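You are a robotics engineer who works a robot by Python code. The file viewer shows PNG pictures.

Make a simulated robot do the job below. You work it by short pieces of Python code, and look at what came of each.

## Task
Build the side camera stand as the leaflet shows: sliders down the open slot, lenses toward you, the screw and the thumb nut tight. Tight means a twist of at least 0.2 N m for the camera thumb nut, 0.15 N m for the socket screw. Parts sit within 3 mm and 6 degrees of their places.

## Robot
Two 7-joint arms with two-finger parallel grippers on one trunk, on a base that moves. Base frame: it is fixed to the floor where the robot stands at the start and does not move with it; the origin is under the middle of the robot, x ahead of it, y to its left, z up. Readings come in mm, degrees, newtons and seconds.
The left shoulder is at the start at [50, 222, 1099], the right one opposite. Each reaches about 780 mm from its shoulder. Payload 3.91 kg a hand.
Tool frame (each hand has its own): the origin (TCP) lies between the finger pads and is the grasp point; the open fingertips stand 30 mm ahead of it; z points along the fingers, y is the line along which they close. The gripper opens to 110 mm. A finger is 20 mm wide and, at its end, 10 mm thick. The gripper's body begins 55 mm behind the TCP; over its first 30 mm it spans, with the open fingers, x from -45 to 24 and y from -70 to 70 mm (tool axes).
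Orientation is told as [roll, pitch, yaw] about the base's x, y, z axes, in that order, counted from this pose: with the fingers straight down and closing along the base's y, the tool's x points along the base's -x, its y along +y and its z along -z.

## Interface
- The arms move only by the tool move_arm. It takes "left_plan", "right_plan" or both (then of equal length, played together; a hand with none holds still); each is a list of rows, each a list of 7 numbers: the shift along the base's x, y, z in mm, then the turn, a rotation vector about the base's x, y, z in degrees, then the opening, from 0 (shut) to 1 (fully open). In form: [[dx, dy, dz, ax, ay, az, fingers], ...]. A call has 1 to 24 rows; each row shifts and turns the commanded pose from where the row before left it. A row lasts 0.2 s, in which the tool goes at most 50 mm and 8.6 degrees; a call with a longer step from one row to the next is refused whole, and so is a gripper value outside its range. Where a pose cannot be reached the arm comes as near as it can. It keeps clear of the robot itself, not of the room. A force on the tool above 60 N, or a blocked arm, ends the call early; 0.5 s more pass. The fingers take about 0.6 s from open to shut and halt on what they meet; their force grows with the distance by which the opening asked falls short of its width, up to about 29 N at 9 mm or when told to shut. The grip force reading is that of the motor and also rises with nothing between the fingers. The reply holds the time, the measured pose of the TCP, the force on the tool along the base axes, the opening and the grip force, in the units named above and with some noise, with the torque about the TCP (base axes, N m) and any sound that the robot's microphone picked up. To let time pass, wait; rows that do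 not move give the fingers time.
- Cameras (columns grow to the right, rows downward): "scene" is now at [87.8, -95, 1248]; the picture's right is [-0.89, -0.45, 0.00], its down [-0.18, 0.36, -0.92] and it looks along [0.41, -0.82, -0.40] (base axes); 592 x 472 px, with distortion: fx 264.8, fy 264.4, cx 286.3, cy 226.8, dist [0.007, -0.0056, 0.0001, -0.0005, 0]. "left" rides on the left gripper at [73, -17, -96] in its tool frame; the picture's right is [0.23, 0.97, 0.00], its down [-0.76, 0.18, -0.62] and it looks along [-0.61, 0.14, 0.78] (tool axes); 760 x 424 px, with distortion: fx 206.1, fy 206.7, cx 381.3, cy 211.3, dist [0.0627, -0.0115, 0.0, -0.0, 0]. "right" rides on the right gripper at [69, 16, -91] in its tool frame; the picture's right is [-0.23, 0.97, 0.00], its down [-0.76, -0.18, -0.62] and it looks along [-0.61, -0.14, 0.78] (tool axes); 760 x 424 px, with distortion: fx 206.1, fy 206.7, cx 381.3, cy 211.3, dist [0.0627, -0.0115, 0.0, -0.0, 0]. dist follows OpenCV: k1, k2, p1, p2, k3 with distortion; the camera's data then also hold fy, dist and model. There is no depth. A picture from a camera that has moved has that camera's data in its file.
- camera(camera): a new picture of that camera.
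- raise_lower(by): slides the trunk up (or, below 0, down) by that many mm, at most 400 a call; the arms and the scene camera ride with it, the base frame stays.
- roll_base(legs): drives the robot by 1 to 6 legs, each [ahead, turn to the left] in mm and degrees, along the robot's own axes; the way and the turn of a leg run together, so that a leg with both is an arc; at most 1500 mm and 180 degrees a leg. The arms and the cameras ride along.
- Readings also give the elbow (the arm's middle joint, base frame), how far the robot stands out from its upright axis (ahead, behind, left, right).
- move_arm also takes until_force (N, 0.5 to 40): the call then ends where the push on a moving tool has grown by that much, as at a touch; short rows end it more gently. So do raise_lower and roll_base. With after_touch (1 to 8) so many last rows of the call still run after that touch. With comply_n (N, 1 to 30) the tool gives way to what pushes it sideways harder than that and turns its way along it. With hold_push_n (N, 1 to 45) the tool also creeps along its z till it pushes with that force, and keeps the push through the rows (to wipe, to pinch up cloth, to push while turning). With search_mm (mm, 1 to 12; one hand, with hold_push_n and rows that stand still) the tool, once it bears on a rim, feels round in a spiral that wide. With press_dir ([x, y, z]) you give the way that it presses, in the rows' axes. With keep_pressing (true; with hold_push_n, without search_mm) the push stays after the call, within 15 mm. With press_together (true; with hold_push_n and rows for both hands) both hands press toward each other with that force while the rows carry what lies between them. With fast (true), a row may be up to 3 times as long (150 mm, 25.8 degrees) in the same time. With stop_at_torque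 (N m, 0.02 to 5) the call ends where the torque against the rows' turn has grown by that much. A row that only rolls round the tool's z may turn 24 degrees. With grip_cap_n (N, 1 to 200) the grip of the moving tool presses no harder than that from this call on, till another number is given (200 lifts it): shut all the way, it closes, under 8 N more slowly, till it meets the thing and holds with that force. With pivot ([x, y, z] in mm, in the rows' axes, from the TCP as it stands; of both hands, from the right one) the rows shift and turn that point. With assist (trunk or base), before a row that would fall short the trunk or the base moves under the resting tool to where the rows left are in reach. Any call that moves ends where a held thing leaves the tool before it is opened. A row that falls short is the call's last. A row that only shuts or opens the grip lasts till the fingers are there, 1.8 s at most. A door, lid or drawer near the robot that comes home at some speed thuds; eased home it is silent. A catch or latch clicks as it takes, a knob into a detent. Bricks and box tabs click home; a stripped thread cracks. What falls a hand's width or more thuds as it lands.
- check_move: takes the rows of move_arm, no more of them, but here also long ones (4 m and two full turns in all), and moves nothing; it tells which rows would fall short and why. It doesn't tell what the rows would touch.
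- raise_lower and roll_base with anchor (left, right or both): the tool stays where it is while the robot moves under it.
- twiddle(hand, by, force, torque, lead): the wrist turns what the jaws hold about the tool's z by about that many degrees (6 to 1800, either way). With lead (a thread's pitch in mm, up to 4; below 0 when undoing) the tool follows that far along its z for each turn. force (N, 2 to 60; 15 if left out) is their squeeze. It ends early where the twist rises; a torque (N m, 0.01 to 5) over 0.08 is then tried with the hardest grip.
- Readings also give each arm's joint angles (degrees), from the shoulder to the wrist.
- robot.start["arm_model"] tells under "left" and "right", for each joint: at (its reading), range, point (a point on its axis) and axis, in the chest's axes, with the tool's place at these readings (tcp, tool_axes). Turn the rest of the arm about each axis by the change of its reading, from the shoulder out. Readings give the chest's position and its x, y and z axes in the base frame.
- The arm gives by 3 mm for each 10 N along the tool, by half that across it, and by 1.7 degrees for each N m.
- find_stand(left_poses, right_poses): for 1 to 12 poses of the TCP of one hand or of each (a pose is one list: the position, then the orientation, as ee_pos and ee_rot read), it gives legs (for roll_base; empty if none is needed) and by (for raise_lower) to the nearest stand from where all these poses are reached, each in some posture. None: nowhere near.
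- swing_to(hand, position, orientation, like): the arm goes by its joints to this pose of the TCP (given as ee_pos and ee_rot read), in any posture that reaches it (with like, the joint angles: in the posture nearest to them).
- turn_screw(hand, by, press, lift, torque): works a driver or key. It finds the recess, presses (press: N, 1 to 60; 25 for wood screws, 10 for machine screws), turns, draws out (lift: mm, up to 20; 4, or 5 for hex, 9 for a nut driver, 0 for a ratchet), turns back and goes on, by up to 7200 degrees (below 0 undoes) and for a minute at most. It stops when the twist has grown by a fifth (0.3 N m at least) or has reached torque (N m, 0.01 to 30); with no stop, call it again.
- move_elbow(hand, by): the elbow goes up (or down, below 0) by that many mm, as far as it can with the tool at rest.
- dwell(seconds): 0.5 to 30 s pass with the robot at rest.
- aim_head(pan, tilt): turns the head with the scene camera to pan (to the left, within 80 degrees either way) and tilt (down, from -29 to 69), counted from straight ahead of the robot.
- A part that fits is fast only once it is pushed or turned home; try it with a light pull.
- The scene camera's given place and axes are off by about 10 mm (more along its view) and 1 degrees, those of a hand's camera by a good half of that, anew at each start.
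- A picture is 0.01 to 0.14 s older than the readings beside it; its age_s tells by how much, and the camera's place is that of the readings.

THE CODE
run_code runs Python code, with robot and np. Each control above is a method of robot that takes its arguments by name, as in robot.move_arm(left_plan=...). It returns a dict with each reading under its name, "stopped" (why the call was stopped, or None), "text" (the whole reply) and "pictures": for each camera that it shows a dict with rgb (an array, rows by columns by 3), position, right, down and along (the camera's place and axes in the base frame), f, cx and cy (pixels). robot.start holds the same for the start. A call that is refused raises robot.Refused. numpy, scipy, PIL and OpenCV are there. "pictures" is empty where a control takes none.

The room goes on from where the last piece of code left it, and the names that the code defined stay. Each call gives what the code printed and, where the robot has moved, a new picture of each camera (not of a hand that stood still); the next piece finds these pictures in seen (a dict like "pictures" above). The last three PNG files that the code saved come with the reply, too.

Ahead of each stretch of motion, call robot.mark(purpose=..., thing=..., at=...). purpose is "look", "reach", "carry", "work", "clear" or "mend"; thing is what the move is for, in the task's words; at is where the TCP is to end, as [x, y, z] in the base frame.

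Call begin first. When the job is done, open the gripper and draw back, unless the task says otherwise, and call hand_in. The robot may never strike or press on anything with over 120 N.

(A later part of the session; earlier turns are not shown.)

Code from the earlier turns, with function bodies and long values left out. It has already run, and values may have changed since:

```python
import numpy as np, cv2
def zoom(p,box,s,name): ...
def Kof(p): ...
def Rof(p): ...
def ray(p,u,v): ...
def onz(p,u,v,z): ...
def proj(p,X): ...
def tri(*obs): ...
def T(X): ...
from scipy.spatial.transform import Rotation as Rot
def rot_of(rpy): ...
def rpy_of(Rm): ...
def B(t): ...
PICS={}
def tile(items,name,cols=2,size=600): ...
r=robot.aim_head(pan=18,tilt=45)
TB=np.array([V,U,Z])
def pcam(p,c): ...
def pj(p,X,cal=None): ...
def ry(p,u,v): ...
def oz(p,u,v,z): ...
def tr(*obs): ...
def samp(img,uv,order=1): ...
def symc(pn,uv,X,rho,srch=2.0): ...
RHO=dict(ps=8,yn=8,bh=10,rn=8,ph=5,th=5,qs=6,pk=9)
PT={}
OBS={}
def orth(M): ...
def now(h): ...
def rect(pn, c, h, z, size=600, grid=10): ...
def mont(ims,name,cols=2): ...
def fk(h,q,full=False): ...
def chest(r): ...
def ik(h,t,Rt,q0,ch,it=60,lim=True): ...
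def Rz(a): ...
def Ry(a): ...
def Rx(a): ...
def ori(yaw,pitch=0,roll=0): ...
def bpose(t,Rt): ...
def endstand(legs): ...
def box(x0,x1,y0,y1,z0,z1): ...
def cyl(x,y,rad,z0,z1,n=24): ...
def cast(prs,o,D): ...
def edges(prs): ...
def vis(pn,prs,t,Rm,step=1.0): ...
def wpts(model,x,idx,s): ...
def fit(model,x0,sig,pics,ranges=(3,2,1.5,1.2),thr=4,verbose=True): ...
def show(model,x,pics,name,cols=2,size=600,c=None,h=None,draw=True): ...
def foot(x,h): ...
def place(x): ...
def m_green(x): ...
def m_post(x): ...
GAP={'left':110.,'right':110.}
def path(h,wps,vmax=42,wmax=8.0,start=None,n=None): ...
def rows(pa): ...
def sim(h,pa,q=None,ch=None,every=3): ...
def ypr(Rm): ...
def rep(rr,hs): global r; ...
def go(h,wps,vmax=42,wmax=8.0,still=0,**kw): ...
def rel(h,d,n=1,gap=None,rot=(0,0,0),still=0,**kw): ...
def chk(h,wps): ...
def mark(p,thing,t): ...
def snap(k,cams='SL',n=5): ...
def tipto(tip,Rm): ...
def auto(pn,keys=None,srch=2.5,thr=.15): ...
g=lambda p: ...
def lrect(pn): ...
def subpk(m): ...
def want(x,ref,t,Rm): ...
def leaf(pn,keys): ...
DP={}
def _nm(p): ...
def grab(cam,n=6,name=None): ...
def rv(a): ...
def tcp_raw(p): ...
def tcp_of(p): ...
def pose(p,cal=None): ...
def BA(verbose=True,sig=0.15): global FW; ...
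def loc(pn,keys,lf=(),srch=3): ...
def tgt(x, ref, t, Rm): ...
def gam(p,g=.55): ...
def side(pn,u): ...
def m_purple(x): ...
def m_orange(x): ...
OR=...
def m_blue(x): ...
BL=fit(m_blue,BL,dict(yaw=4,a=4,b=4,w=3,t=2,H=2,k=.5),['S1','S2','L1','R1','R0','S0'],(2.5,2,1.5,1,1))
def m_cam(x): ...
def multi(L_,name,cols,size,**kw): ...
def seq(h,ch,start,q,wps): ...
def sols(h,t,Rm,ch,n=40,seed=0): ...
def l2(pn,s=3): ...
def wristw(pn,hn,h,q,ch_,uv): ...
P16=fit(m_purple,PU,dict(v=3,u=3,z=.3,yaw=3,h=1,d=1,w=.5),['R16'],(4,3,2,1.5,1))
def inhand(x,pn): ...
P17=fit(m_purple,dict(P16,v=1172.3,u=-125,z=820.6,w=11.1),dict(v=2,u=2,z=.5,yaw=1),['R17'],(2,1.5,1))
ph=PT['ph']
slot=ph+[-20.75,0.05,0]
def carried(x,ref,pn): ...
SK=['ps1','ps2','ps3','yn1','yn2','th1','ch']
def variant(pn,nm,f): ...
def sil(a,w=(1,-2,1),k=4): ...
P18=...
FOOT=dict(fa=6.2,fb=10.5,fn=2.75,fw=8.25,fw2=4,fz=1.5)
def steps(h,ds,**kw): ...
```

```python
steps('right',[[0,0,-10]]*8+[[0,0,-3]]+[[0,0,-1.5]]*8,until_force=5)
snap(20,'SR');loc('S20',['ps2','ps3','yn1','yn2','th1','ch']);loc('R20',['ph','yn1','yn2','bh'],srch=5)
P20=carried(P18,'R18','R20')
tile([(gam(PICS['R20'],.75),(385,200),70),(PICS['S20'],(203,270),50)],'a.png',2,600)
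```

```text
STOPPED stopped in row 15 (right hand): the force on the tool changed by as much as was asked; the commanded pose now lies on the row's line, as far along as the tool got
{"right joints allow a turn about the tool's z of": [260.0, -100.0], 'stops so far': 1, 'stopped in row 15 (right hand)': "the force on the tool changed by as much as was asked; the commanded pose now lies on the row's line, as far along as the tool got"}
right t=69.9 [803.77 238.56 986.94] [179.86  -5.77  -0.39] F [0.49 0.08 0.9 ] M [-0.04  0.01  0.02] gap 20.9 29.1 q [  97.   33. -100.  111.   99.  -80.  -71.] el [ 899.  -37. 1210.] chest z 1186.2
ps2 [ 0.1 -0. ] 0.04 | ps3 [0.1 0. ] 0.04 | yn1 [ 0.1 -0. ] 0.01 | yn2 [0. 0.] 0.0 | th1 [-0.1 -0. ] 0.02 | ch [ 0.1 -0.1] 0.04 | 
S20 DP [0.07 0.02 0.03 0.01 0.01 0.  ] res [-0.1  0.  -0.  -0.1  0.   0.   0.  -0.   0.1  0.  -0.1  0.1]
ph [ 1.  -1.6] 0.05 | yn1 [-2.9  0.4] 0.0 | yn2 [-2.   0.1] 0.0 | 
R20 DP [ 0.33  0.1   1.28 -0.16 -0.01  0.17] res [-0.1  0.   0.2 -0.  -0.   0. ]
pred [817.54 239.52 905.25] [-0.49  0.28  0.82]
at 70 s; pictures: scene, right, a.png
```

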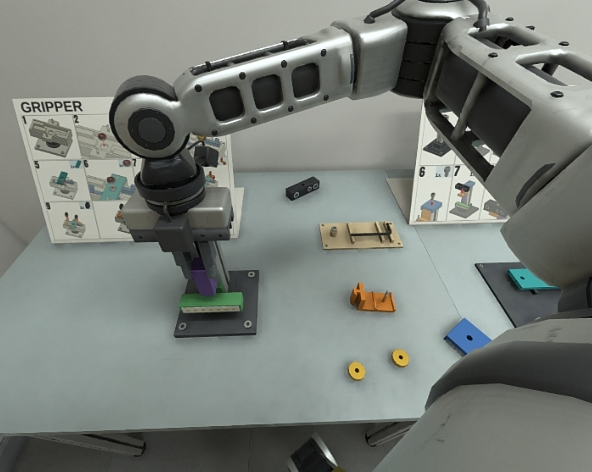

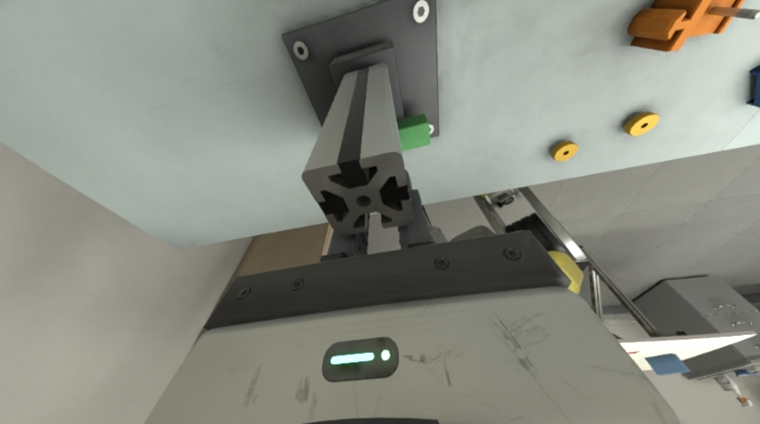

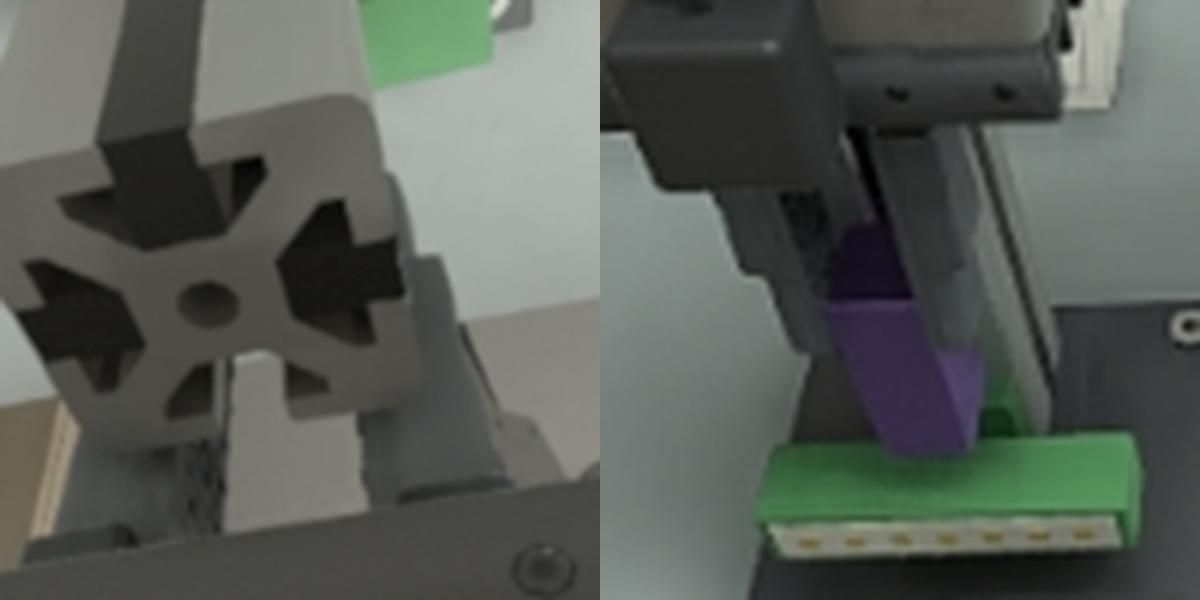

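```python
OR=fit(m_orange,dict(OR,sx=50,z=820.8,**FOOT),dict(v=3,u=3,z=1,yaw=3,h=2,pw=1,sw=1,L=2,st=1,r1=2,sx=2,sh=3),['S13','S14','L1','R14','R15'],(2,1.5,1,1))
Ro=ori(OR['yaw']);to=tipto(np.array([OR['v'],OR['u'],824])+Rz(OR['yaw'])@[-12.5,0,0],Ro);print(to)
t0,Rr=now('right')
W=[(t0+[-6,0,45],Rr,40),(t0+[-8,-10,88],Rr,44),([815,120,1040],ori(135),56),(to+[8,40,95],ori(95),60),(to+[0,0,48],Ro,60)]
c=robot.check_move(right_plan=rows(path('right',W+[(to,Ro)],n=24)))['text'];print(c)
if 'every row is in reach' in c:
    mark('clear','purple spacer slider',W[1][0]);rel('right',[0,0,0],gap=40)
    mark('reach','orange bracket slider',to);go('right',W);snap(21,'SR')
```

```text
{'v': 820.69, 'u': -16.07, 'z': 819.91, 'yaw': 84.44, 'h': 39.08, 'pw': 17.56, 'sw': 17.82, 'L': 68.68, 'st': 6.83, 'r1': 31.59, 'sx': 49.0, 'sh': 38.88} n 1920 rms 0.26
[819.48 -28.52 854.  ]
every row is in reach
{'left_mean force': [0.08, 0.3, 0.25], 'right_mean force': [0.52, -0.28, 0.52], "right joints allow a turn about the tool's z of": [260.0, -100.0], 'stops so far': 1}
right t=70.5 [803.07 238.35 986.41] [179.85  -6.07   0.12] F [-0.89  0.68  0.1 ] M [-0.01 -0.04  0.  ] gap 39.9 0.1 q [  97.   33. -100.  110.   99.  -80.  -71.] el [ 901.  -35. 1213.] chest z 1186.2
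{"right joints allow a turn about the tool's z of": [170.0, -170.0], 'stops so far': 1}
right t=74.0 [818.18 -29.03 902.45] [84.44 -0.05 -0.34] F [ 0.08 -0.94  0.5 ] M [-0.03  0.    0.  ] gap 59.1 0.1 q [  91.   92. -117.  141.   70.  -74.    0.] el [ 774. -303. 1176.] chest z 1186.0
at 74 s; pictures: scene, right
```

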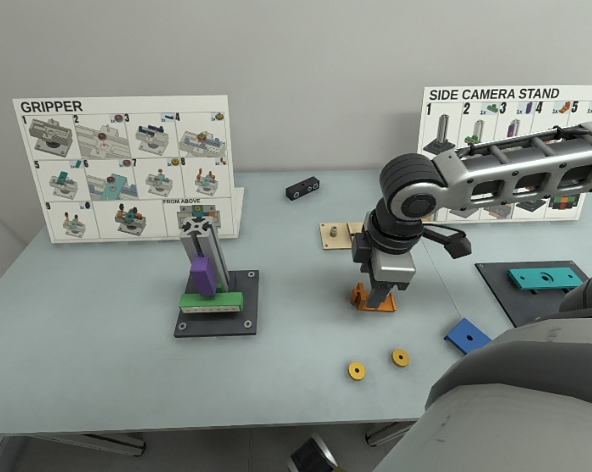

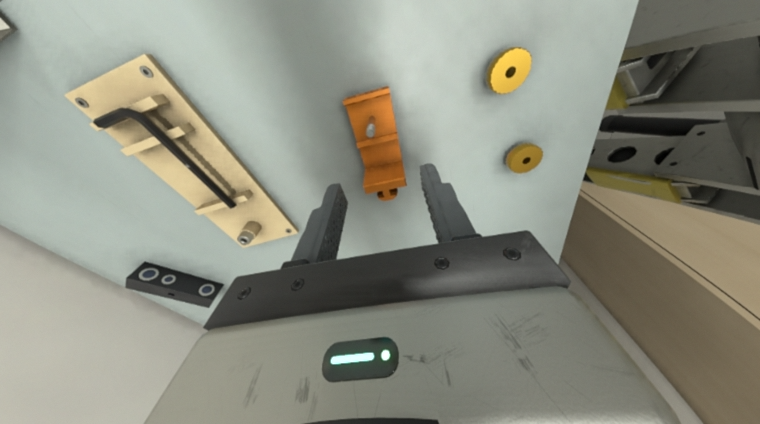

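```python
loc('S21',SK[:5]+['ph','ch']);loc('R21',['yn1','yn2','th1','th3','th4','ch'],srch=5)
O21=fit(m_orange,OR,dict(v=3,u=3,z=1,yaw=3,h=1,pw=.5,sw=.5,L=1,st=1,r1=1,sx=1,sh=2,rh=1),['R21','R15','S14','L1'],(3,2,1.5,1,1))
P21=fit(m_purple,dict(P20,rx=0,ry=0,**FOOT),dict(z=3,ry=1,u=.5),['S21'],(2,1.5,1))
multi([(m_orange,O21,'R21'),(m_orange,O21,'R15'),(m_purple,P21,'S21')],'a.png',3,500)
```

```text
ps1 [-0. -0.] 0.04 | ps2 [ 0. -0.] 0.03 | ps3 [-0.  0.] 0.05 | yn1 [ 0. -0.] 0.01 | yn2 [0.  0.1] 0.0 | ph [ 0.1 -0. ] 0.01 | ch [ 0.  -0.1] 0.04 | 
S21 DP [ 0.08  0.09 -0.06 -0.01  0.    0.01] res [ 0.   0.  -0.   0.   0.  -0.   0.   0.  -0.  -0.1 -0.   0.  -0.   0. ]
yn1 [0.9 0.5] 0.03 | yn2 [ 0.9 -0.4] 0.01 | th1 [ 1.6 -0.2] 0.01 | ch [ 1.4 -0.1] 0.03 | 
R21 DP [ 1.44 -0.66  1.21 -0.15  0.13  0.  ] res [ 0.1 -0.1 -0.1  0.1 -0.1 -0.   0.1  0. ]
{'v': 820.68, 'u': -16.04, 'z': 820.08, 'yaw': 84.56, 'h': 39.01, 'pw': 17.84, 'sw': 17.9, 'L': 67.5, 'st': 6.75, 'r1': 30.7, 'sx': 49.1, 'sh': 42.29, 'rh': 4.43} n 1938 rms 0.26
{'z': 905.35, 'ry': -0.75, 'u': 239.34} n 185 rms 0.25
R21 x0,y0,s 300 68 3.378; 
R15 x0,y0,s 0 26 3.165; 
S21 x0,y0,s 172 243 8.333;
at 74 s; pictures: a.png
```

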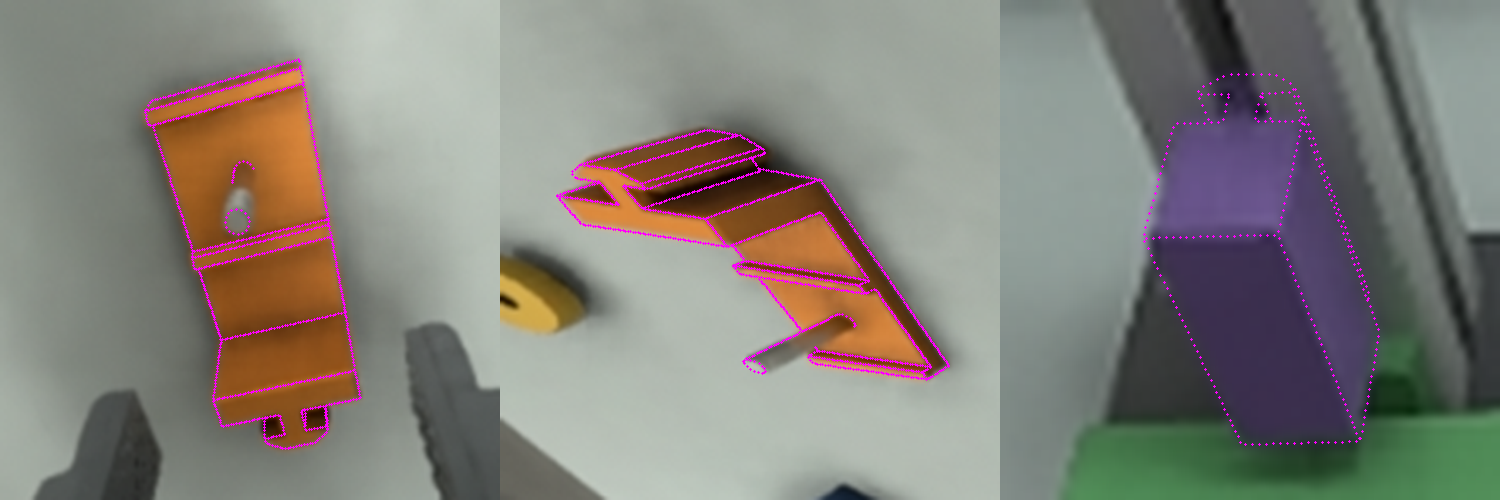

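```python
Ro=ori(O21['yaw']);to=tipto(np.array([O21['v'],O21['u'],824])+Rz(O21['yaw'])@[-12,0,0],Ro)-DP['R21'][:3]
go('right',[(to+[0,0,25],Ro,56),(to,Ro,52)],vmax=16)
rel('right',[0,0,0],gap=0)
snap(22,'R');DP['R22']=DP['R21'];loc('R22',['yn1','yn2','th1','th3','th4','ch'],srch=4)
O22=fit(m_orange,O21,dict(v=2,u=2,z=1,yaw=2),['R22'],(3,2,1.5,1,1));inhand(O22,'R22')
show(m_orange,O22,['R22'],'a.png',1,600)
```

```text
{"right joints allow a turn about the tool's z of": [160.0, -170.0], 'stops so far': 1}
right t=75.3 [819.38 -27.32 852.46] [84.34  0.09  0.09] F [-0.05 -0.31 -0.4 ] M [ 0.02 -0.    0.03] gap 52.7 0.1 q [  84.   86. -121.  135.   62.  -65.    4.] el [ 795. -285. 1172.] chest z 1186.0
{'left_mean force': [-0.1, -0.38, 0.02], 'right_mean force': [0.02, -0.1, 0.13], "right joints allow a turn about the tool's z of": [160.0, -170.0], 'stops so far': 1}
right t=76.3 [819.34 -27.32 852.65] [84.33  0.11  0.06] F [ 0.54  0.4  -0.6 ] M [-0.02 -0.02 -0.03] gap 35.3 29.2 q [  84.   86. -121.  135.   62.  -65.    4.] el [ 795. -285. 1172.] chest z 1186.0
yn1 [-1.7 -1.3] 0.04 | yn2 [-1.4 -1.4] 0.01 | th1 [-0.3 -1.8] 0.02 | ch [-0.  -2.2] 0.05 | 
R22 DP [ 1.12  0.11  2.44 -0.12  0.02  0.11] res [ 0.1 -0.1 -0.1  0.1 -0.  -0.   0.   0. ]
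{'v': 821.97, 'u': -16.43, 'z': 820.58, 'yaw': 83.66} n 598 rms 0.25
tip in part [-11.     0.34   4.51] tool y in part [-0.78 57.29  0.07] tool z [ -0.23   0.06 -57.3 ]
R22 x0,y0,s 277 74 3.261;
at 76 s; pictures: scene, right, a.png
```

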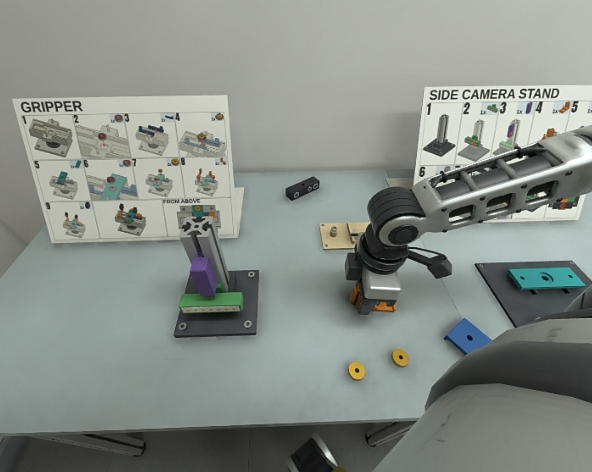

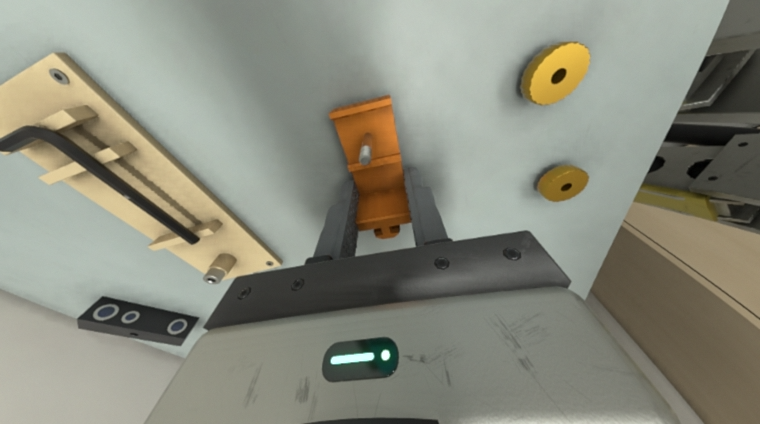

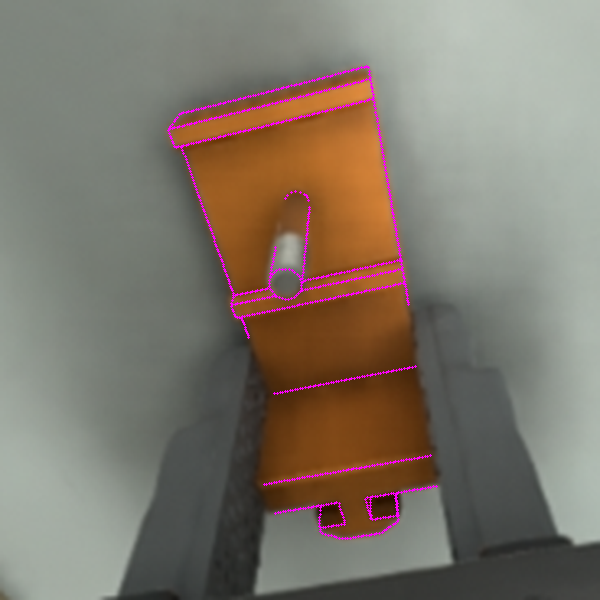

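```python
slot=ph+[-21.0,0.05,0]
tp,Rp=want(O22,'R22',slot+[0,0,9],Rz(-.15));tp=tp+[-.3,.7,-.5];print(tp,ypr(Rp))
t0,_=now('right')
W=[(t0+[2,8,40],Ro),([820,90,990],ori(55)),(tp+[0,-45,18],ori(12)),(tp,Rp)]
c=robot.check_move(right_plan=rows(path('right',W+[(tp-[0,0,50],Rp)],n=24)))['text'];print(c)
if 'every row is in reach' in c:
    mark('carry','orange bracket slider',tp-[0,0,51]);go('right',W);snap(23,'SR')
    loc('R23',['ps1','ps2','ps3','rn','yn1','yn2','bh','th1','ch'],['lfa','lf9'],srch=4);loc('S23',SK)
    O23=fit(m_orange,carried(O22,'R22','R23'),dict(v=2,u=2,z=2,yaw=1,rx=1,ry=1),['R23','S23'],(3,2,1.5,1,1));print('slot',slot)
    show(m_orange,O23,['R23','S23'],'a.png',2,700)
```

```text
[ 806.29  240.25 1059.74] [0.63 0.23 0.07]
every row is in reach
{"right joints allow a turn about the tool's z of": [90.0, -280.0], 'stops so far': 1}
right t=79.5 [ 804.63  242.46 1060.61] [ 0.86 -0.04  0.12] F [-0.89  0.24  0.2 ] M [ 0.01 -0.   -0.01] gap 35.3 28.8 q [ 110.   31. -100.  111.  106.  -84.  110.] el [ 890.  -33. 1273.] chest z 1185.2
ps1 [ 0.6 -1.3] 0.1 | yn1 [ 1.6 -1. ] 0.0 | yn2 [ 1.5 -1.1] 0.0 | bh [ 1.7 -1.2] 0.0 | th1 [ 0.6 -1.1] 0.01 | 
lfa [-1.2  1.8] 0.99 | lf9 [-1.4  1.8] 0.99 | 
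R23 DP [ 0.9  -0.87  1.79 -0.07 -0.   -0.03] res [-0.   0.1 -0.1 -0.1 -0.1 -0.   0.1  0.   0.1  0.1 -0.   0.   0.  -0. ]
ps1 [-0. -0.] 0.08 | ps2 [0.1 0. ] 0.03 | ps3 [0. 0.] 0.05 | yn1 [ 0.1 -0. ] 0.01 | yn2 [-0.   0.1] 0.01 | th1 [-0. -0.] 0.01 | ch [ 0.  -0.1] 0.03 | 
S23 DP [ 0.14 -0.   -0.07  0.01  0.01 -0.  ] res [ 0.   0.  -0.1 -0.  -0.  -0.  -0.1  0.   0.1 -0.   0.  -0.   0.   0.1]
pred [ 816.58  241.29 1027.94] [ 0.05 -0.27 -0.01]
{'v': 817.05, 'u': 241.22, 'z': 1027.88, 'yaw': 0.15, 'rx': 0.11, 'ry': -1.34} n 967 rms 0.28
slot [ 817.47  239.22 1016.74]
R23 x0,y0,s 277 74 3.804; S23 x0,y0,s 130 192 7.292;
at 80 s; pictures: scene, right, a.png
```

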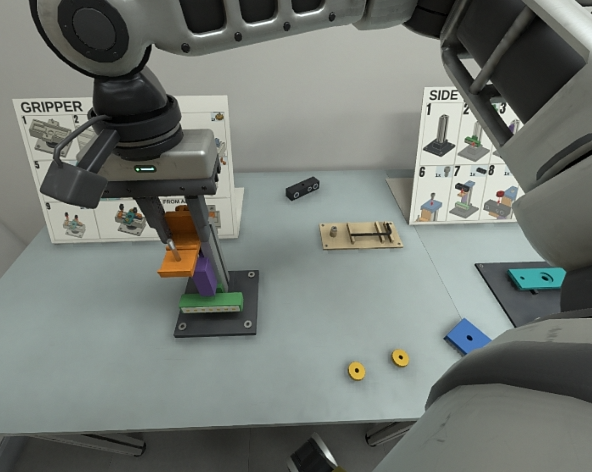

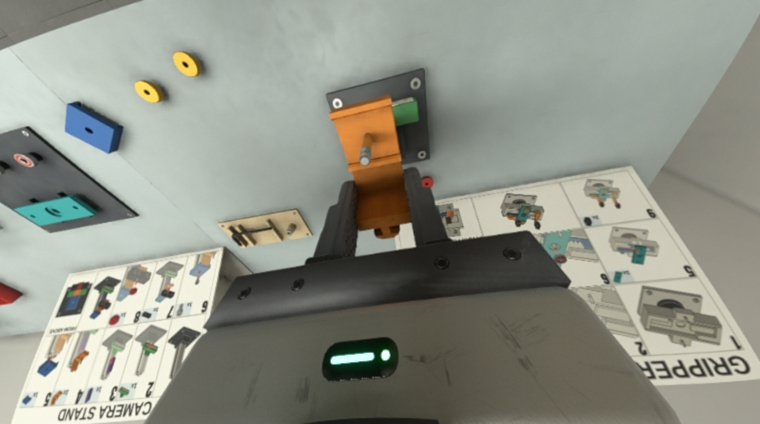

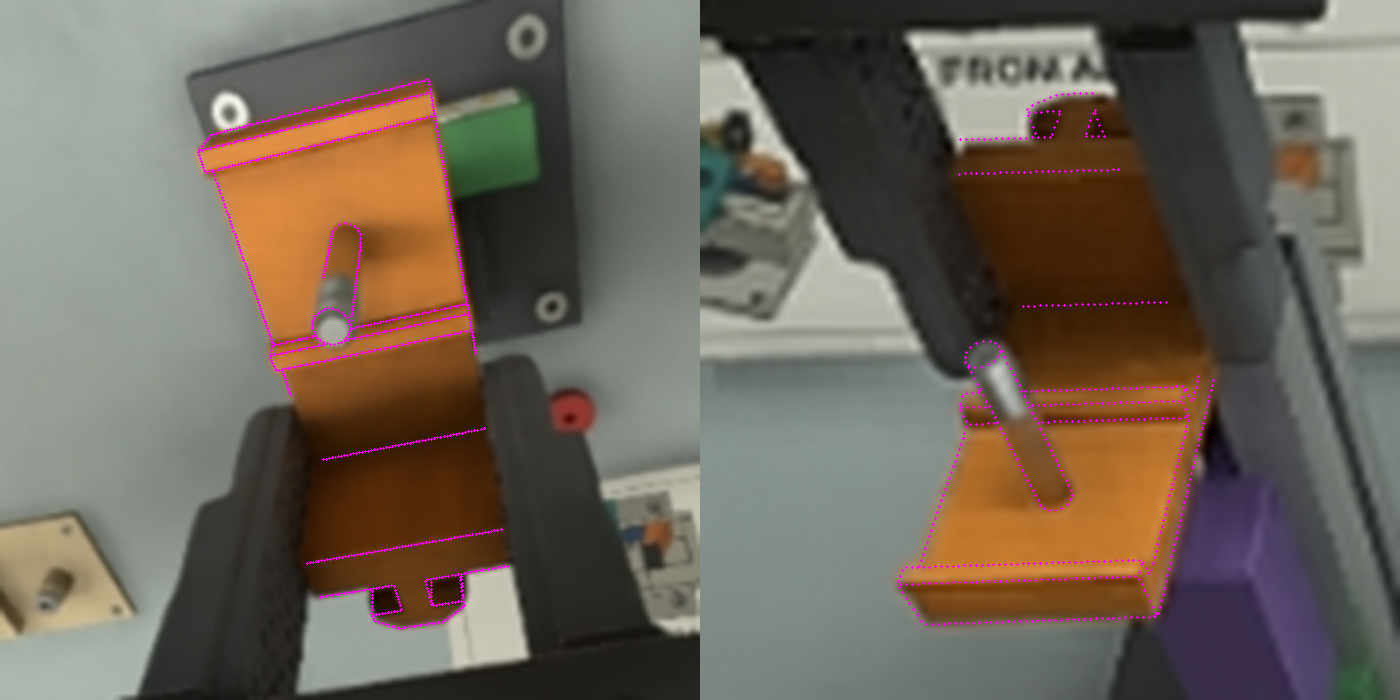

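```python
steps('right',[[-.4,0,-3,0,.4,0],[0,0,-2.5],[0,0,-1.5],[0,0,-.5]])
snap(24,'SR');DP['R24']=DP['R23']
loc('R24',['ps1','ps2','ps4','yn1','yn2','bh','th1','th2'],['lfa','lf9'],srch=2.5);loc('S24',SK)
O24=fit(m_orange,carried(O23,'R23','R24'),dict(v=2,u=2,z=2,yaw=1,rx=1,ry=1),['R24','S24'],(2,1.5,1,1));carried(O22,'R22','R24');print('slot',slot)
```

```text
{"right joints allow a turn about the tool's z of": [90.0, -280.0], 'stops so far': 1}
right t=80.5 [ 806.35  242.47 1053.45] [0.92 0.53 0.08] F [ 0.22 -0.   -0.9 ] M [ 0.02  0.04 -0.01] gap 35.3 29.1 q [ 109.   31. -100.  111.  105.  -84.  110.] el [ 894.  -34. 1267.] chest z 1185.2
ps1 [-0.   1.6] 0.04 | ps4 [-0.2  1. ] 0.09 | yn1 [0.8 1.7] 0.0 | yn2 [0.9 1.9] 0.0 | bh [0.8 1.4] 0.0 | th1 [-0.8 -1.4] 0.11 | th2 [0.1 0.6] 0.06 | 
lfa [ 1.2 -1.3] 0.99 | lf9 [ 1.6 -1. ] 0.99 | 
R24 DP [-0.92 -0.62  1.78 -0.03 -0.03 -0.04] res [-0.1 -0.   0.   0.   0.  -0.1 -0.1 -0.   0.  -0.1  1.   2.1 -0.   0.1
 -0.  -0.   0.   0. ]
ps1 [-0. -0.] 0.08 | ps2 [ 0.1 -0. ] 0.03 | ps3 [0. 0.] 0.05 | yn1 [ 0.1 -0. ] 0.01 | yn2 [0.  0.1] 0.01 | th1 [-0. -0.] 0.02 | ch [-0.  -0.2] 0.02 | 
S24 DP [ 0.18  0.04 -0.08  0.01  0.02 -0.01] res [ 0.   0.  -0.1  0.  -0.  -0.  -0.   0.   0.  -0.1  0.  -0.   0.1  0.1]
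pred [ 816.63  241.48 1020.61] [ 0.2 -0.8  0.1]
{'v': 816.71, 'u': 241.53, 'z': 1020.62, 'yaw': 0.27, 'rx': 0.24, 'ry': -0.98} n 972 rms 0.29
pred [ 816.16  241.54 1020.67] [ 0.1   0.26 -0.03]
slot [ 817.47  239.22 1016.74]
at 81 s; pictures: scene, right
```

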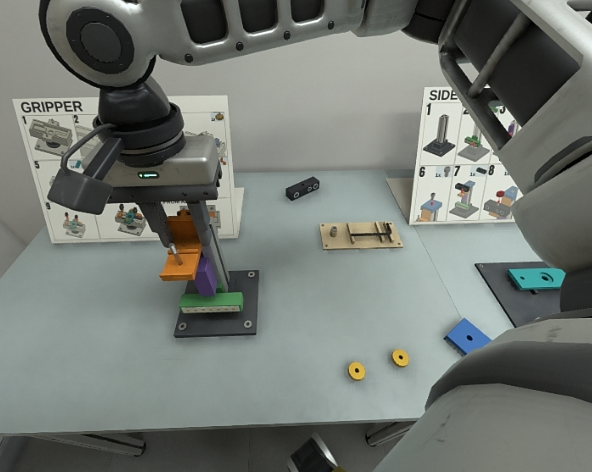

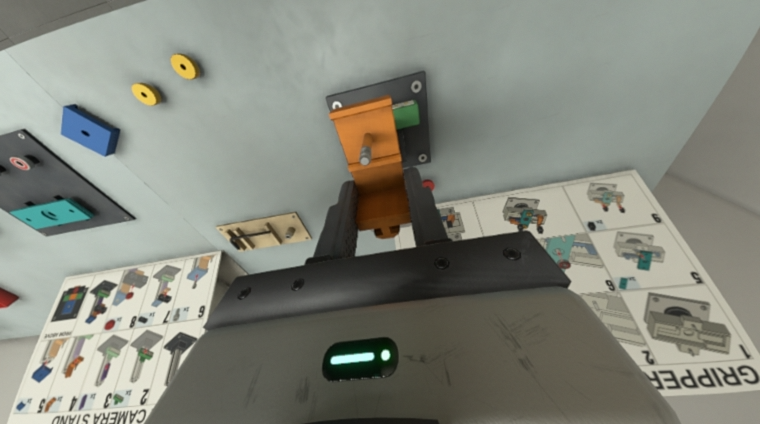

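```python
OBS.pop(('th1','R24'))
steps('right',[[.85,-2.3,-1,0,0,-.3],[0,0,-1]]+[[0,0,-2]]*3+[[0,0,-4]]*4,until_force=5)
snap(25,'SR');DP['R25']=DP['R24']*0
loc('R25',['ps1','ps4','yn1','yn2','bh','th2'],['lfa','lf9'],srch=3);loc('S25',SK)
O25=fit(m_orange,carried(O24,'R24','R25'),dict(v=2,u=2,z=2,yaw=1,rx=1,ry=1),['R25','S25'],(2,1.5,1,1))
```

```text
{"right joints allow a turn about the tool's z of": [60.0, -280.0], 'stops so far': 1}
right t=82.7 [ 807.28  239.42 1029.92] [0.49 0.47 0.07] F [0.18 0.13 0.1 ] M [-0.03  0.04  0.02] gap 35.3 28.8 q [ 106.   32. -102.  112.  102.  -82.  111.] el [ 896.  -32. 1258.] chest z 1185.2
ps1 [-0.1  0.3] 0.05 | ps4 [-0.1 -0.1] 0.04 | yn1 [1.9 0.7] 0.0 | yn2 [1.7 0.7] 0.0 | bh [2.  0.2] 0.0 | th2 [ 2.3 -0.7] 0.14 | 
lfa [0.3 0.3] 0.92 | lf9 [0.4 0.5] 0.99 | 
R25 DP [-1.06  0.13  1.11 -0.09 -0.14 -0.05] res [ 0.1  0.   0.2  0.  -0.  -0.1 -0.1  0.   0.2  0.1 -0.  -0.  -0.  -0.1
 -1.7  0.2]
ps1 [-0. -0.] 0.04 | ps2 [ 0.1 -0. ] 0.03 | ps3 [0. 0.] 0.04 | yn1 [ 0. -0.] 0.01 | yn2 [0.  0.1] 0.01 | th1 [-0. -0.] 0.02 | ch [-0.1 -0.1] 0.03 | 
S25 DP [ 0.15  0.03 -0.07  0.    0.01 -0.01] res [ 0.   0.  -0.1  0.  -0.  -0.  -0.   0.   0.  -0.1  0.  -0.   0.   0.1]
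pred [817.6  239.11 996.46] [-0.17 -1.15  0.18]
{'v': 817.41, 'u': 239.14, 'z': 996.85, 'yaw': -0.13, 'rx': 0.03, 'ry': -0.82} n 910 rms 0.27
at 83 s; pictures: scene, right
```

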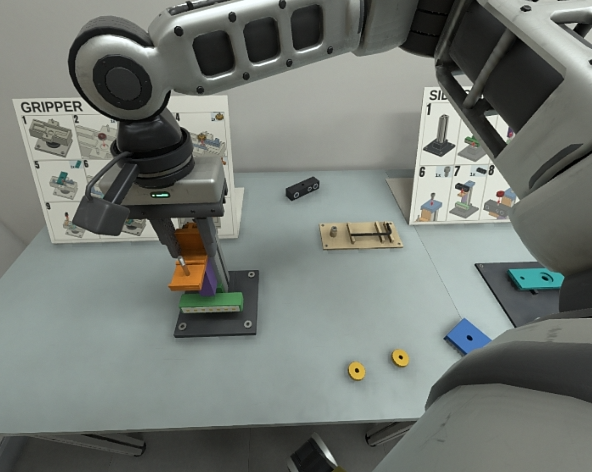

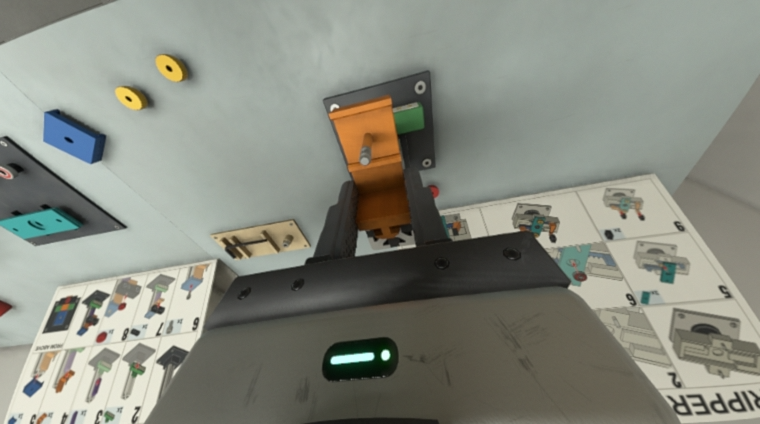

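```python
OBS.pop(('th2','R25'))
steps('right',[[0,0,-4.5]]*4+[[0,0,-1.5]]*8,until_force=5)
snap(26,'SR')
loc('R26',['ps1','ps4','yn1','yn2','bh'],['lfa','lf9'],srch=3);loc('S26',SK)
O26=fit(m_orange,carried(O25,'R25','R26'),dict(v=2,u=2,z=2,yaw=1,rx=1,ry=1),['R26','S26'],(2,1.5,1,1))
def fix(pn):
    FIX[PICS[pn]['cam']]=(r['time'],tcp_of(pn))
FIX={};_now=now
def now(h):
    return FIX[h][1] if h in FIX and FIX[h][0]==r['time'] else _now(h)
BL=fit(m_blue,dict(BL,v=PT['bh'][0],u=PT['bh'][1],z=PT['bh'][2],t=6,k=3),dict(yaw=2,a=1,b=1,w=1,H=1),['S13','L1','R18','R19','R23','R25'],(1.5,1,1))
Rb=ori(BL['yaw']);tb=tipto([BL['v'],BL['u'],823.5],Rb);ax=Rz(BL['yaw'])[:,0]
t0,Rr=now('right')
W=[(t0+[-3,0,35],Rr,56),(t0+[0,-15,66],Rr,60),([850,40,1010],ori(-15),66),([815,-170,915],ori(-45),70),(tb+ax*20+[0,0,26],Rb,70)]
print(robot.check_move(right_plan=rows(path('right',W+[(tb,Rb)],n=24)))['text'])
q=sim('right',path('right',W+[(tb,Rb)]))
```

```text
STOPPED stopped in row 9 (right hand): the force on the tool changed by as much as was asked; the commanded pose now lies on the row's line, as far along as the tool got
{"right joints allow a turn about the tool's z of": [60.0, -280.0], 'stops so far': 1, 'stopped in row 9 (right hand)': "the force on the tool changed by as much as was asked; the commanded pose now lies on the row's line, as far along as the tool got"}
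right t=85.1 [ 808.12  239.1  1008.41] [0.35 0.23 0.07] F [-0.22  0.   -0.3 ] M [-0.05 -0.01 -0.02] gap 35.3 28.6 q [ 104.   31. -104.  113.   99.  -80.  112.] el [ 896.  -31. 1247.] chest z 1185.2
ps1 [-0.4  1.2] 0.01 | ps4 [-0.6  0.4] 0.04 | yn1 [1.5 0.8] 0.0 | yn2 [1.5 1.1] 0.0 | bh [1.5 0.4] 0.0 | 
lfa [1.8 0.2] 0.92 | lf9 [2.6 0.2] 0.99 | 
R26 DP [-1.23  0.44  1.32  0.03 -0.02  0.05] res [-0.1 -0.1  0.1  0.1  0.  -0.  -0.   0.  -0.  -0.  -0.  -0.   0.   0. ]
ps1 [0. 0.] 0.03 | ps2 [0.1 0.1] 0.03 | ps3 [0.1 0.1] 0.05 | yn1 [0.1 0. ] 0.01 | yn2 [-0.   0.1] 0.01 | th1 [-0.  0.] 0.02 | ch [ 0.  -0.1] 0.03 | 
S26 DP [ 0.16  0.01  0.01  0.01  0.01 -0.  ] res [ 0.   0.  -0.1 -0.  -0.  -0.1 -0.   0.   0.1 -0.1  0.1 -0.   0.   0.1]
pred [818.14 239.2  975.58] [-0.17 -0.94  0.14]
{'v': 818.2, 'u': 239.02, 'z': 975.74, 'yaw': -0.37, 'rx': -0.37, 'ry': -1.29} n 861 rms 0.24
{'yaw': -57.17, 'a': 27.18, 'b': 26.78, 'w': 24.26, 'H': 14.91} n 1471 rms 0.28
every row is in reach
0 [ 808.  239. 1008.] [ 104.   32. -103.  113.   99.  -80.  112.] err 0.0 elbow [ 897.  -32. 1244.]
3 [ 815.  198. 1070.] [111.  40. -98. 118. 107. -87. 111.] err 0.0 elbow [ 891.  -81. 1268.]
6 [ 844.   90. 1030.] [ 109.   65. -103.  131.   99.  -88.  109.] err 0.0 elbow [ 863. -198. 1228.]
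9 [847. -21. 987.] [ 104.   92. -106.  139.   88.  -89.  102.] err 0.0 elbow [ 775. -300. 1182.]
12 [ 830. -129.  940.] [  96.  119. -108.  139.   78.  -84.   92.] err 0.0 elbow [ 647. -349. 1166.]
15 [ 762. -201.  888.] [  86.  139. -118.  140.   68.  -69.   92.] err 0.1 elbow [ 539. -345. 1190.]
17 [ 741. -186.  854.] [  85.  136. -129.  140.   57.  -62.  102.] err 0.1 elbow [ 552. -348. 1190.]
at 85 s; pictures: scene, right
```

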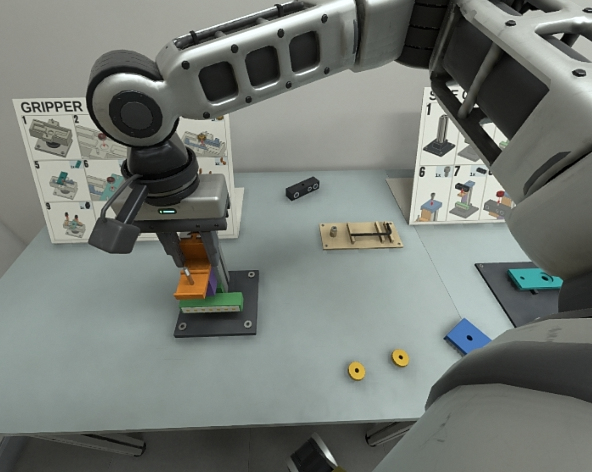

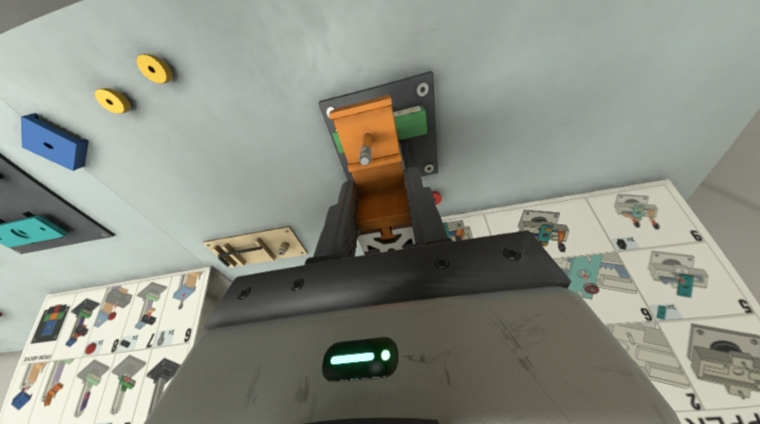

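```python
mark('clear','orange bracket slider',W[1][0]);rel('right',[0,0,0],gap=54);FIX['right']=(r['time'],tcp_of('R26'))
W[0]=(t0+[-3,0,42],Rr,56);W[1]=(t0+[0,-25,70],Rr,60)
mark('reach','blue cap',tb);go('right',W);snap(27,'SR')
loc('R27',['bh','pk1','pk2','qs1','qs2','yn1'],srch=5);loc('S27',['ps1','ps2','ps3','ph','ch','th1'])
O27=fit(m_orange,O26,dict(v=1,u=1,z=1,yaw=2,rx=2,ry=3),['S27'],(2,1.5,1,1))
multi([(m_orange,O27,'S27'),(m_blue,BL,'R27')],'a.png',2,600)
```

```text
{'left_mean force': [0.28, 0.01, -0.16], 'right_mean force': [-0.35, -0.02, 0.2], "right joints allow a turn about the tool's z of": [60.0, -280.0], 'stops so far': 1}
right t=85.7 [ 808.12  239.09 1008.31] [0.35 0.23 0.06] F [-1.11  0.91  0.6 ] M [ 0.01  0.   -0.01] gap 54.0 0.0 q [ 104.   31. -104.  113.   99.  -80.  112.] el [ 896.  -31. 1247.] chest z 1185.2
{"right joints allow a turn about the tool's z of": [80.0, -360.0], 'stops so far': 1}
right t=89.4 [ 751.13 -201.24  877.84] [-57.07   0.38  -0.02] F [-0.49  0.36 -0.7 ] M [0.01 0.04 0.01] gap 69.7 0.1 q [  85.  140. -121.  140.   65.  -66.   94.] el [ 533. -345. 1194.] chest z 1184.9
bh [-0.5  0.5] 0.05 | 
R27 DP [ 0.24  0.43 -0.15  0.01 -0.01 -0.  ] res [ 0. -0.]
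ps1 [-0. -0.] 0.04 | ps2 [0.1 0. ] 0.03 | ps3 [0.  0.1] 0.03 | ph [0.1 0. ] 0.01 | ch [ 0.1 -0. ] 0.04 | th1 [-0. -0.] 0.01 | 
S27 DP [ 0.02  0.12  0.04 -0.01  0.    0.01] res [ 0.1  0.  -0.  -0.   0.  -0.  -0.1 -0.   0.   0.  -0.   0. ]
{'v': 817.8, 'u': 238.79, 'z': 975.5, 'yaw': -0.55, 'rx': -0.12, 'ry': -1.14} n 443 rms 0.24
S27 x0,y0,s 148 221 6.818; 
R27 x0,y0,s 313 90 5.263;
at 89 s; pictures: scene, right, a.png
```

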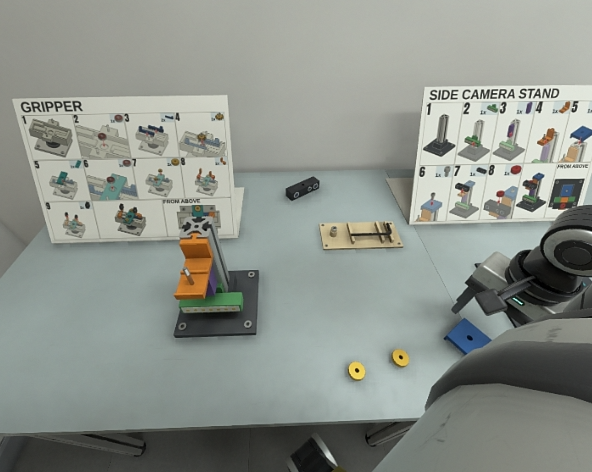

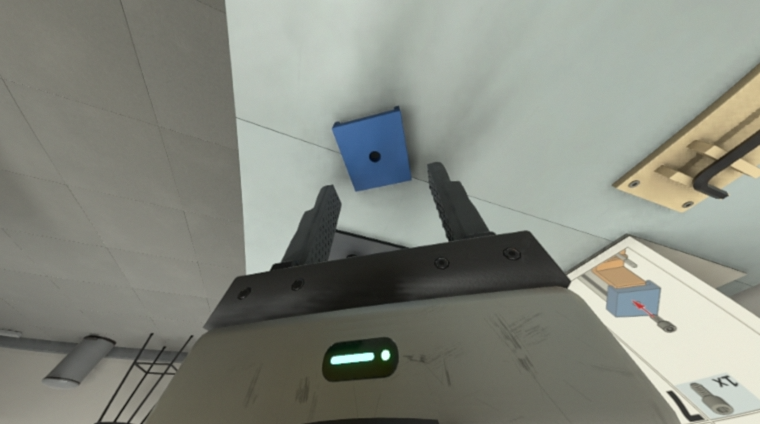

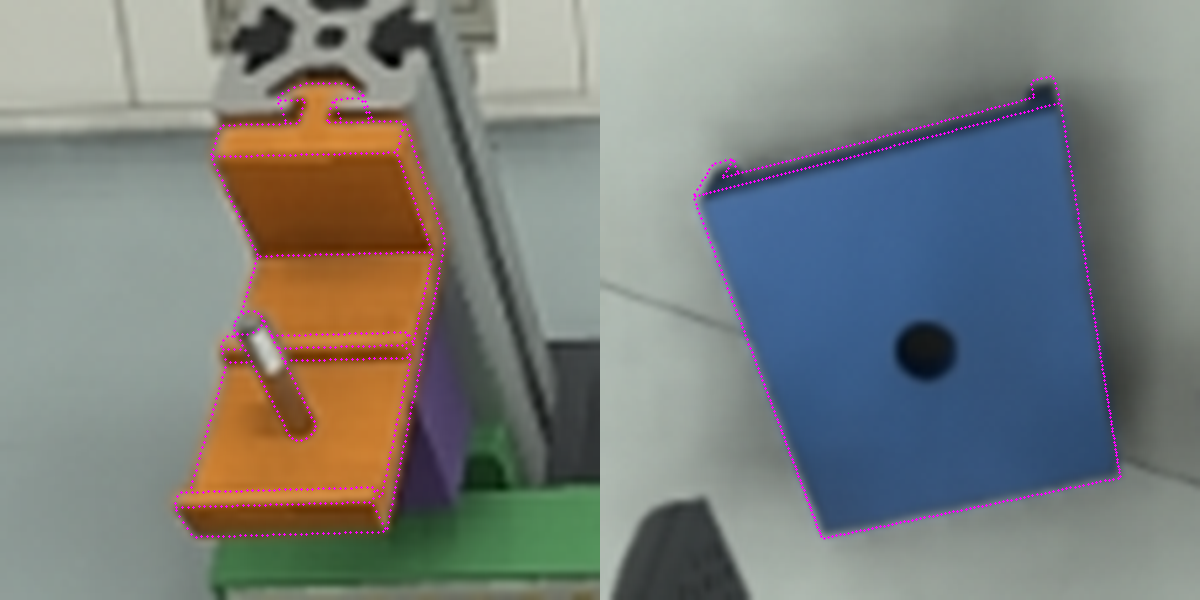

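```python
PT['th4']=np.array([PT['th2'][0],PT['th3'][1],PT['th3'][2]]);RHO['th']=4
loc('R27',['bh','th3','th4'],srch=7)
BL.update(a=27,b=27,w=24.2,H=13.5)
B27=fit(m_blue,BL,dict(v=2,u=2,z=1,yaw=2,a=.5,b=.5,w=.3,H=1,t=1,k=.5),['R27'],(2,1.5,1,1))
fix('R27');Rb=ori(B27['yaw']);tb=tipto([B27['v'],B27['u'],B27['z']-10.5],Rb);print(tb)
go('right',[(tb+[0,0,10],Rb,68),(tb,Rb,64)],vmax=12)
rel('right',[0,0,0],gap=0)
snap(28,'R');DP['R28']=DP['R27']
B28=fit(m_blue,B27,dict(v=3,u=3,z=2,yaw=2),['R28'],(4,3,2,1.5,1,1));inhand(B28,'R28')
show(m_blue,B28,['R28'],'a.png',1,600)
```

```text
bh [-0.  0.] 0.05 | th4 [-4.6 -0.4] 0.14 | 
R27 DP [-0.01  1.03  1.3   0.06 -0.17  0.13] res [-0. -0.  0.  0.]
{'v': 740.74, 'u': -186.42, 'z': 833.86, 'yaw': -56.91, 'a': 26.75, 'b': 26.75, 'w': 24.16, 'H': 14.04, 't': 7.25, 'k': 3.39} n 350 rms 0.15
[ 740.74 -186.42  853.36]
{"right joints allow a turn about the tool's z of": [80.0, -360.0], 'stops so far': 1}
right t=90.9 [ 741.28 -189.08  852.7 ] [-56.96  -0.16  -0.36] F [ 0.13 -0.18  0.7 ] M [0.04 0.   0.01] gap 65.7 0.1 q [  78.  132. -126.  140.   57.  -57.  105.] el [ 573. -351. 1212.] chest z 1184.7
{'left_mean force': [-0.03, -0.08, 0.02], 'right_mean force': [-0.07, -0.18, -0.06], "right joints allow a turn about the tool's z of": [80.0, -360.0], 'stops so far': 1}
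right t=91.8 [ 741.12 -189.13  852.7 ] [-56.96  -0.16  -0.38] F [ 0.72  0.08 -0.7 ] M [-0.03  0.01  0.03] gap 48.3 28.8 q [  78.  132. -126.  140.   57.  -57.  105.] el [ 573. -351. 1212.] chest z 1184.8
{'v': 739.72, 'u': -186.76, 'z': 834.26, 'yaw': -56.9} n 293 rms 0.14
tip in part [  2.     0.33 -10.26] tool y in part [-0.06 57.3  -0.21] tool z [  0.2   -0.21 -57.3 ]
R28 x0,y0,s 321 126 5.455;
at 92 s; pictures: scene, right, a.png
```

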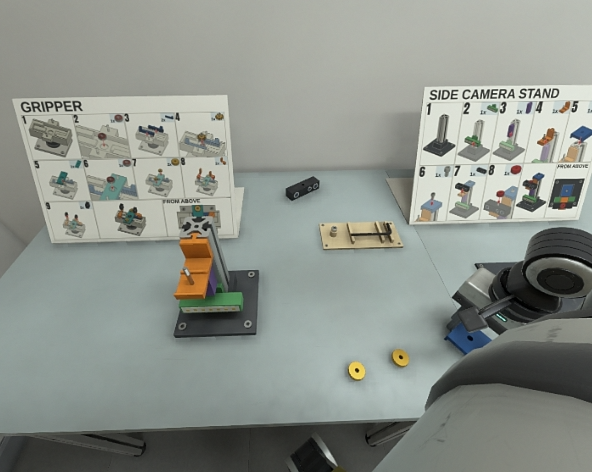

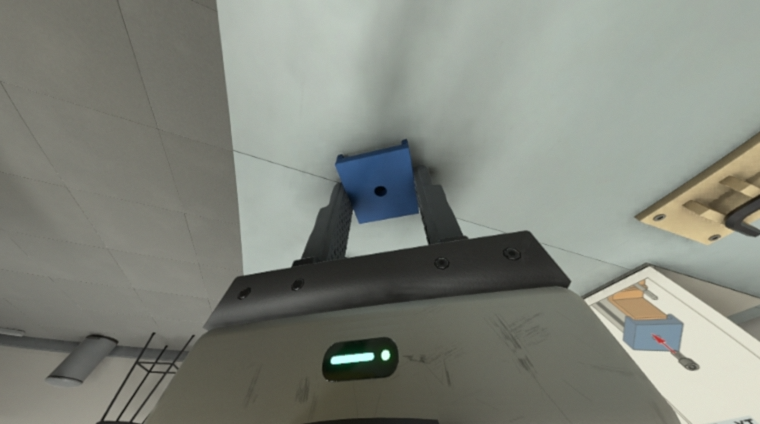

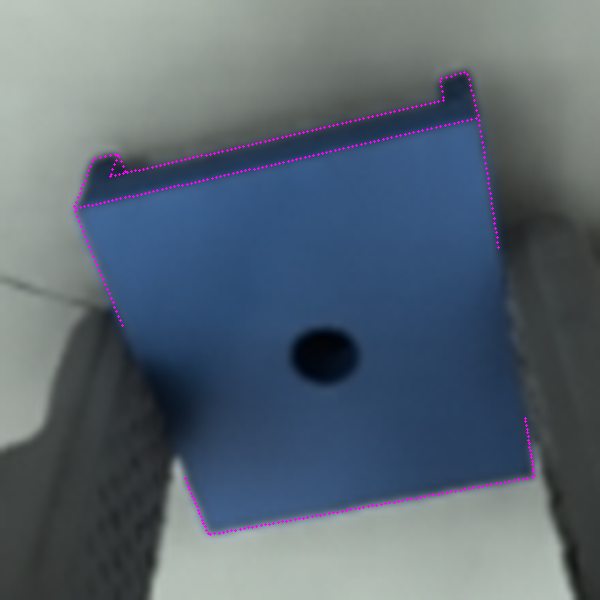

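```python
FIX['right']=(r['time'],(tb+ax*1.5,Rb))
tp,Rp=want(B28,'R28',ph+[0,0,21],Rz(-.15));print(tp,ypr(Rp))
W=[(tb+[8,-8,22],Rb),([815,-165,915],ori(-45)),([850,40,1020],ori(-15)),(tp+[0,-60,14],Rp),(tp,Rp)]
c=robot.check_move(right_plan=rows(path('right',W+[(tp-[0,0,15],Rp)],n=24)))['text'];print(c)
if 'every row is in reach' in c:
    mark('carry','blue cap',tp-[0,0,14]);go('right',W);snap(29,'SR')
    loc('R29',['ps1','ps2','ps4','yn1','yn2','th2','rn'],['lfa','lf9'],srch=3);loc('S29',SK)
    B29=fit(m_blue,carried(B28,'R28','R29'),dict(v=2,u=2,z=2,yaw=1,rx=1,ry=1),['R29','S29'],(3,2,1.5,1,1));print('ph',ph)
    show(m_blue,B29,['R29','S29'],'a.png',2,600)
```

```text
[ 840.36  239.6  1057.48] [-0.09 -0.2  -0.21]
every row is in reach
{"right joints allow a turn about the tool's z of": [60.0, -280.0], 'stops so far': 1}
right t=95.3 [ 839.41  239.14 1055.33] [ 0.   -0.38 -0.25] F [-0.46 -1.11  0.8 ] M [-0.03  0.04 -0.02] gap 48.3 29.1 q [ 92.  34. -81. 107.  95. -99. 107.] el [ 903.  -37. 1202.] chest z 1185.4
ps1 [0.8 0.3] 0.02 | ps2 [1.5 0.2] 0.02 | ps4 [ 0.6 -0.5] 0.08 | th2 [ 3.2 -1.2] 0.09 | 
lfa [-0.9  1.4] 0.98 | lf9 [-0.8  1.6] 0.99 | 
R29 DP [-1.43 -0.33  3.32 -0.27 -0.15 -0.18] res [-0.1 -0.   0.1  0.1  0.1 -0.1  0.1  0.  -0.1 -0.1 -1.4  0. ]
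ps1 [ 0.1 -0. ] 0.03 | ps2 [ 0.1 -0. ] 0.02 | ps3 [0.1 0. ] 0.05 | yn1 [ 0.1 -0. ] 0.01 | yn2 [0.  0.1] 0.01 | th1 [-0.  0.] 0.01 | ch [ 0.  -0.1] 0.03 | 
S29 DP [ 0.13  0.02 -0.01  0.01  0.01  0.01] res [-0.   0.  -0.1  0.  -0.  -0.1 -0.   0.   0.1 -0.1  0.1 -0.   0.   0.1]
pred [ 836.2   238.28 1038.9 ] [-0.24 -0.33 -0.31]
{'v': 836.3, 'u': 238.31, 'z': 1038.53, 'yaw': -0.41, 'rx': -0.89, 'ry': -0.4} n 412 rms 0.22
ph [ 838.47  239.17 1016.74]
R29 x0,y0,s 321 126 5.455; S29 x0,y0,s 161 191 10.345;
at 95 s; pictures: scene, right, a.png
```

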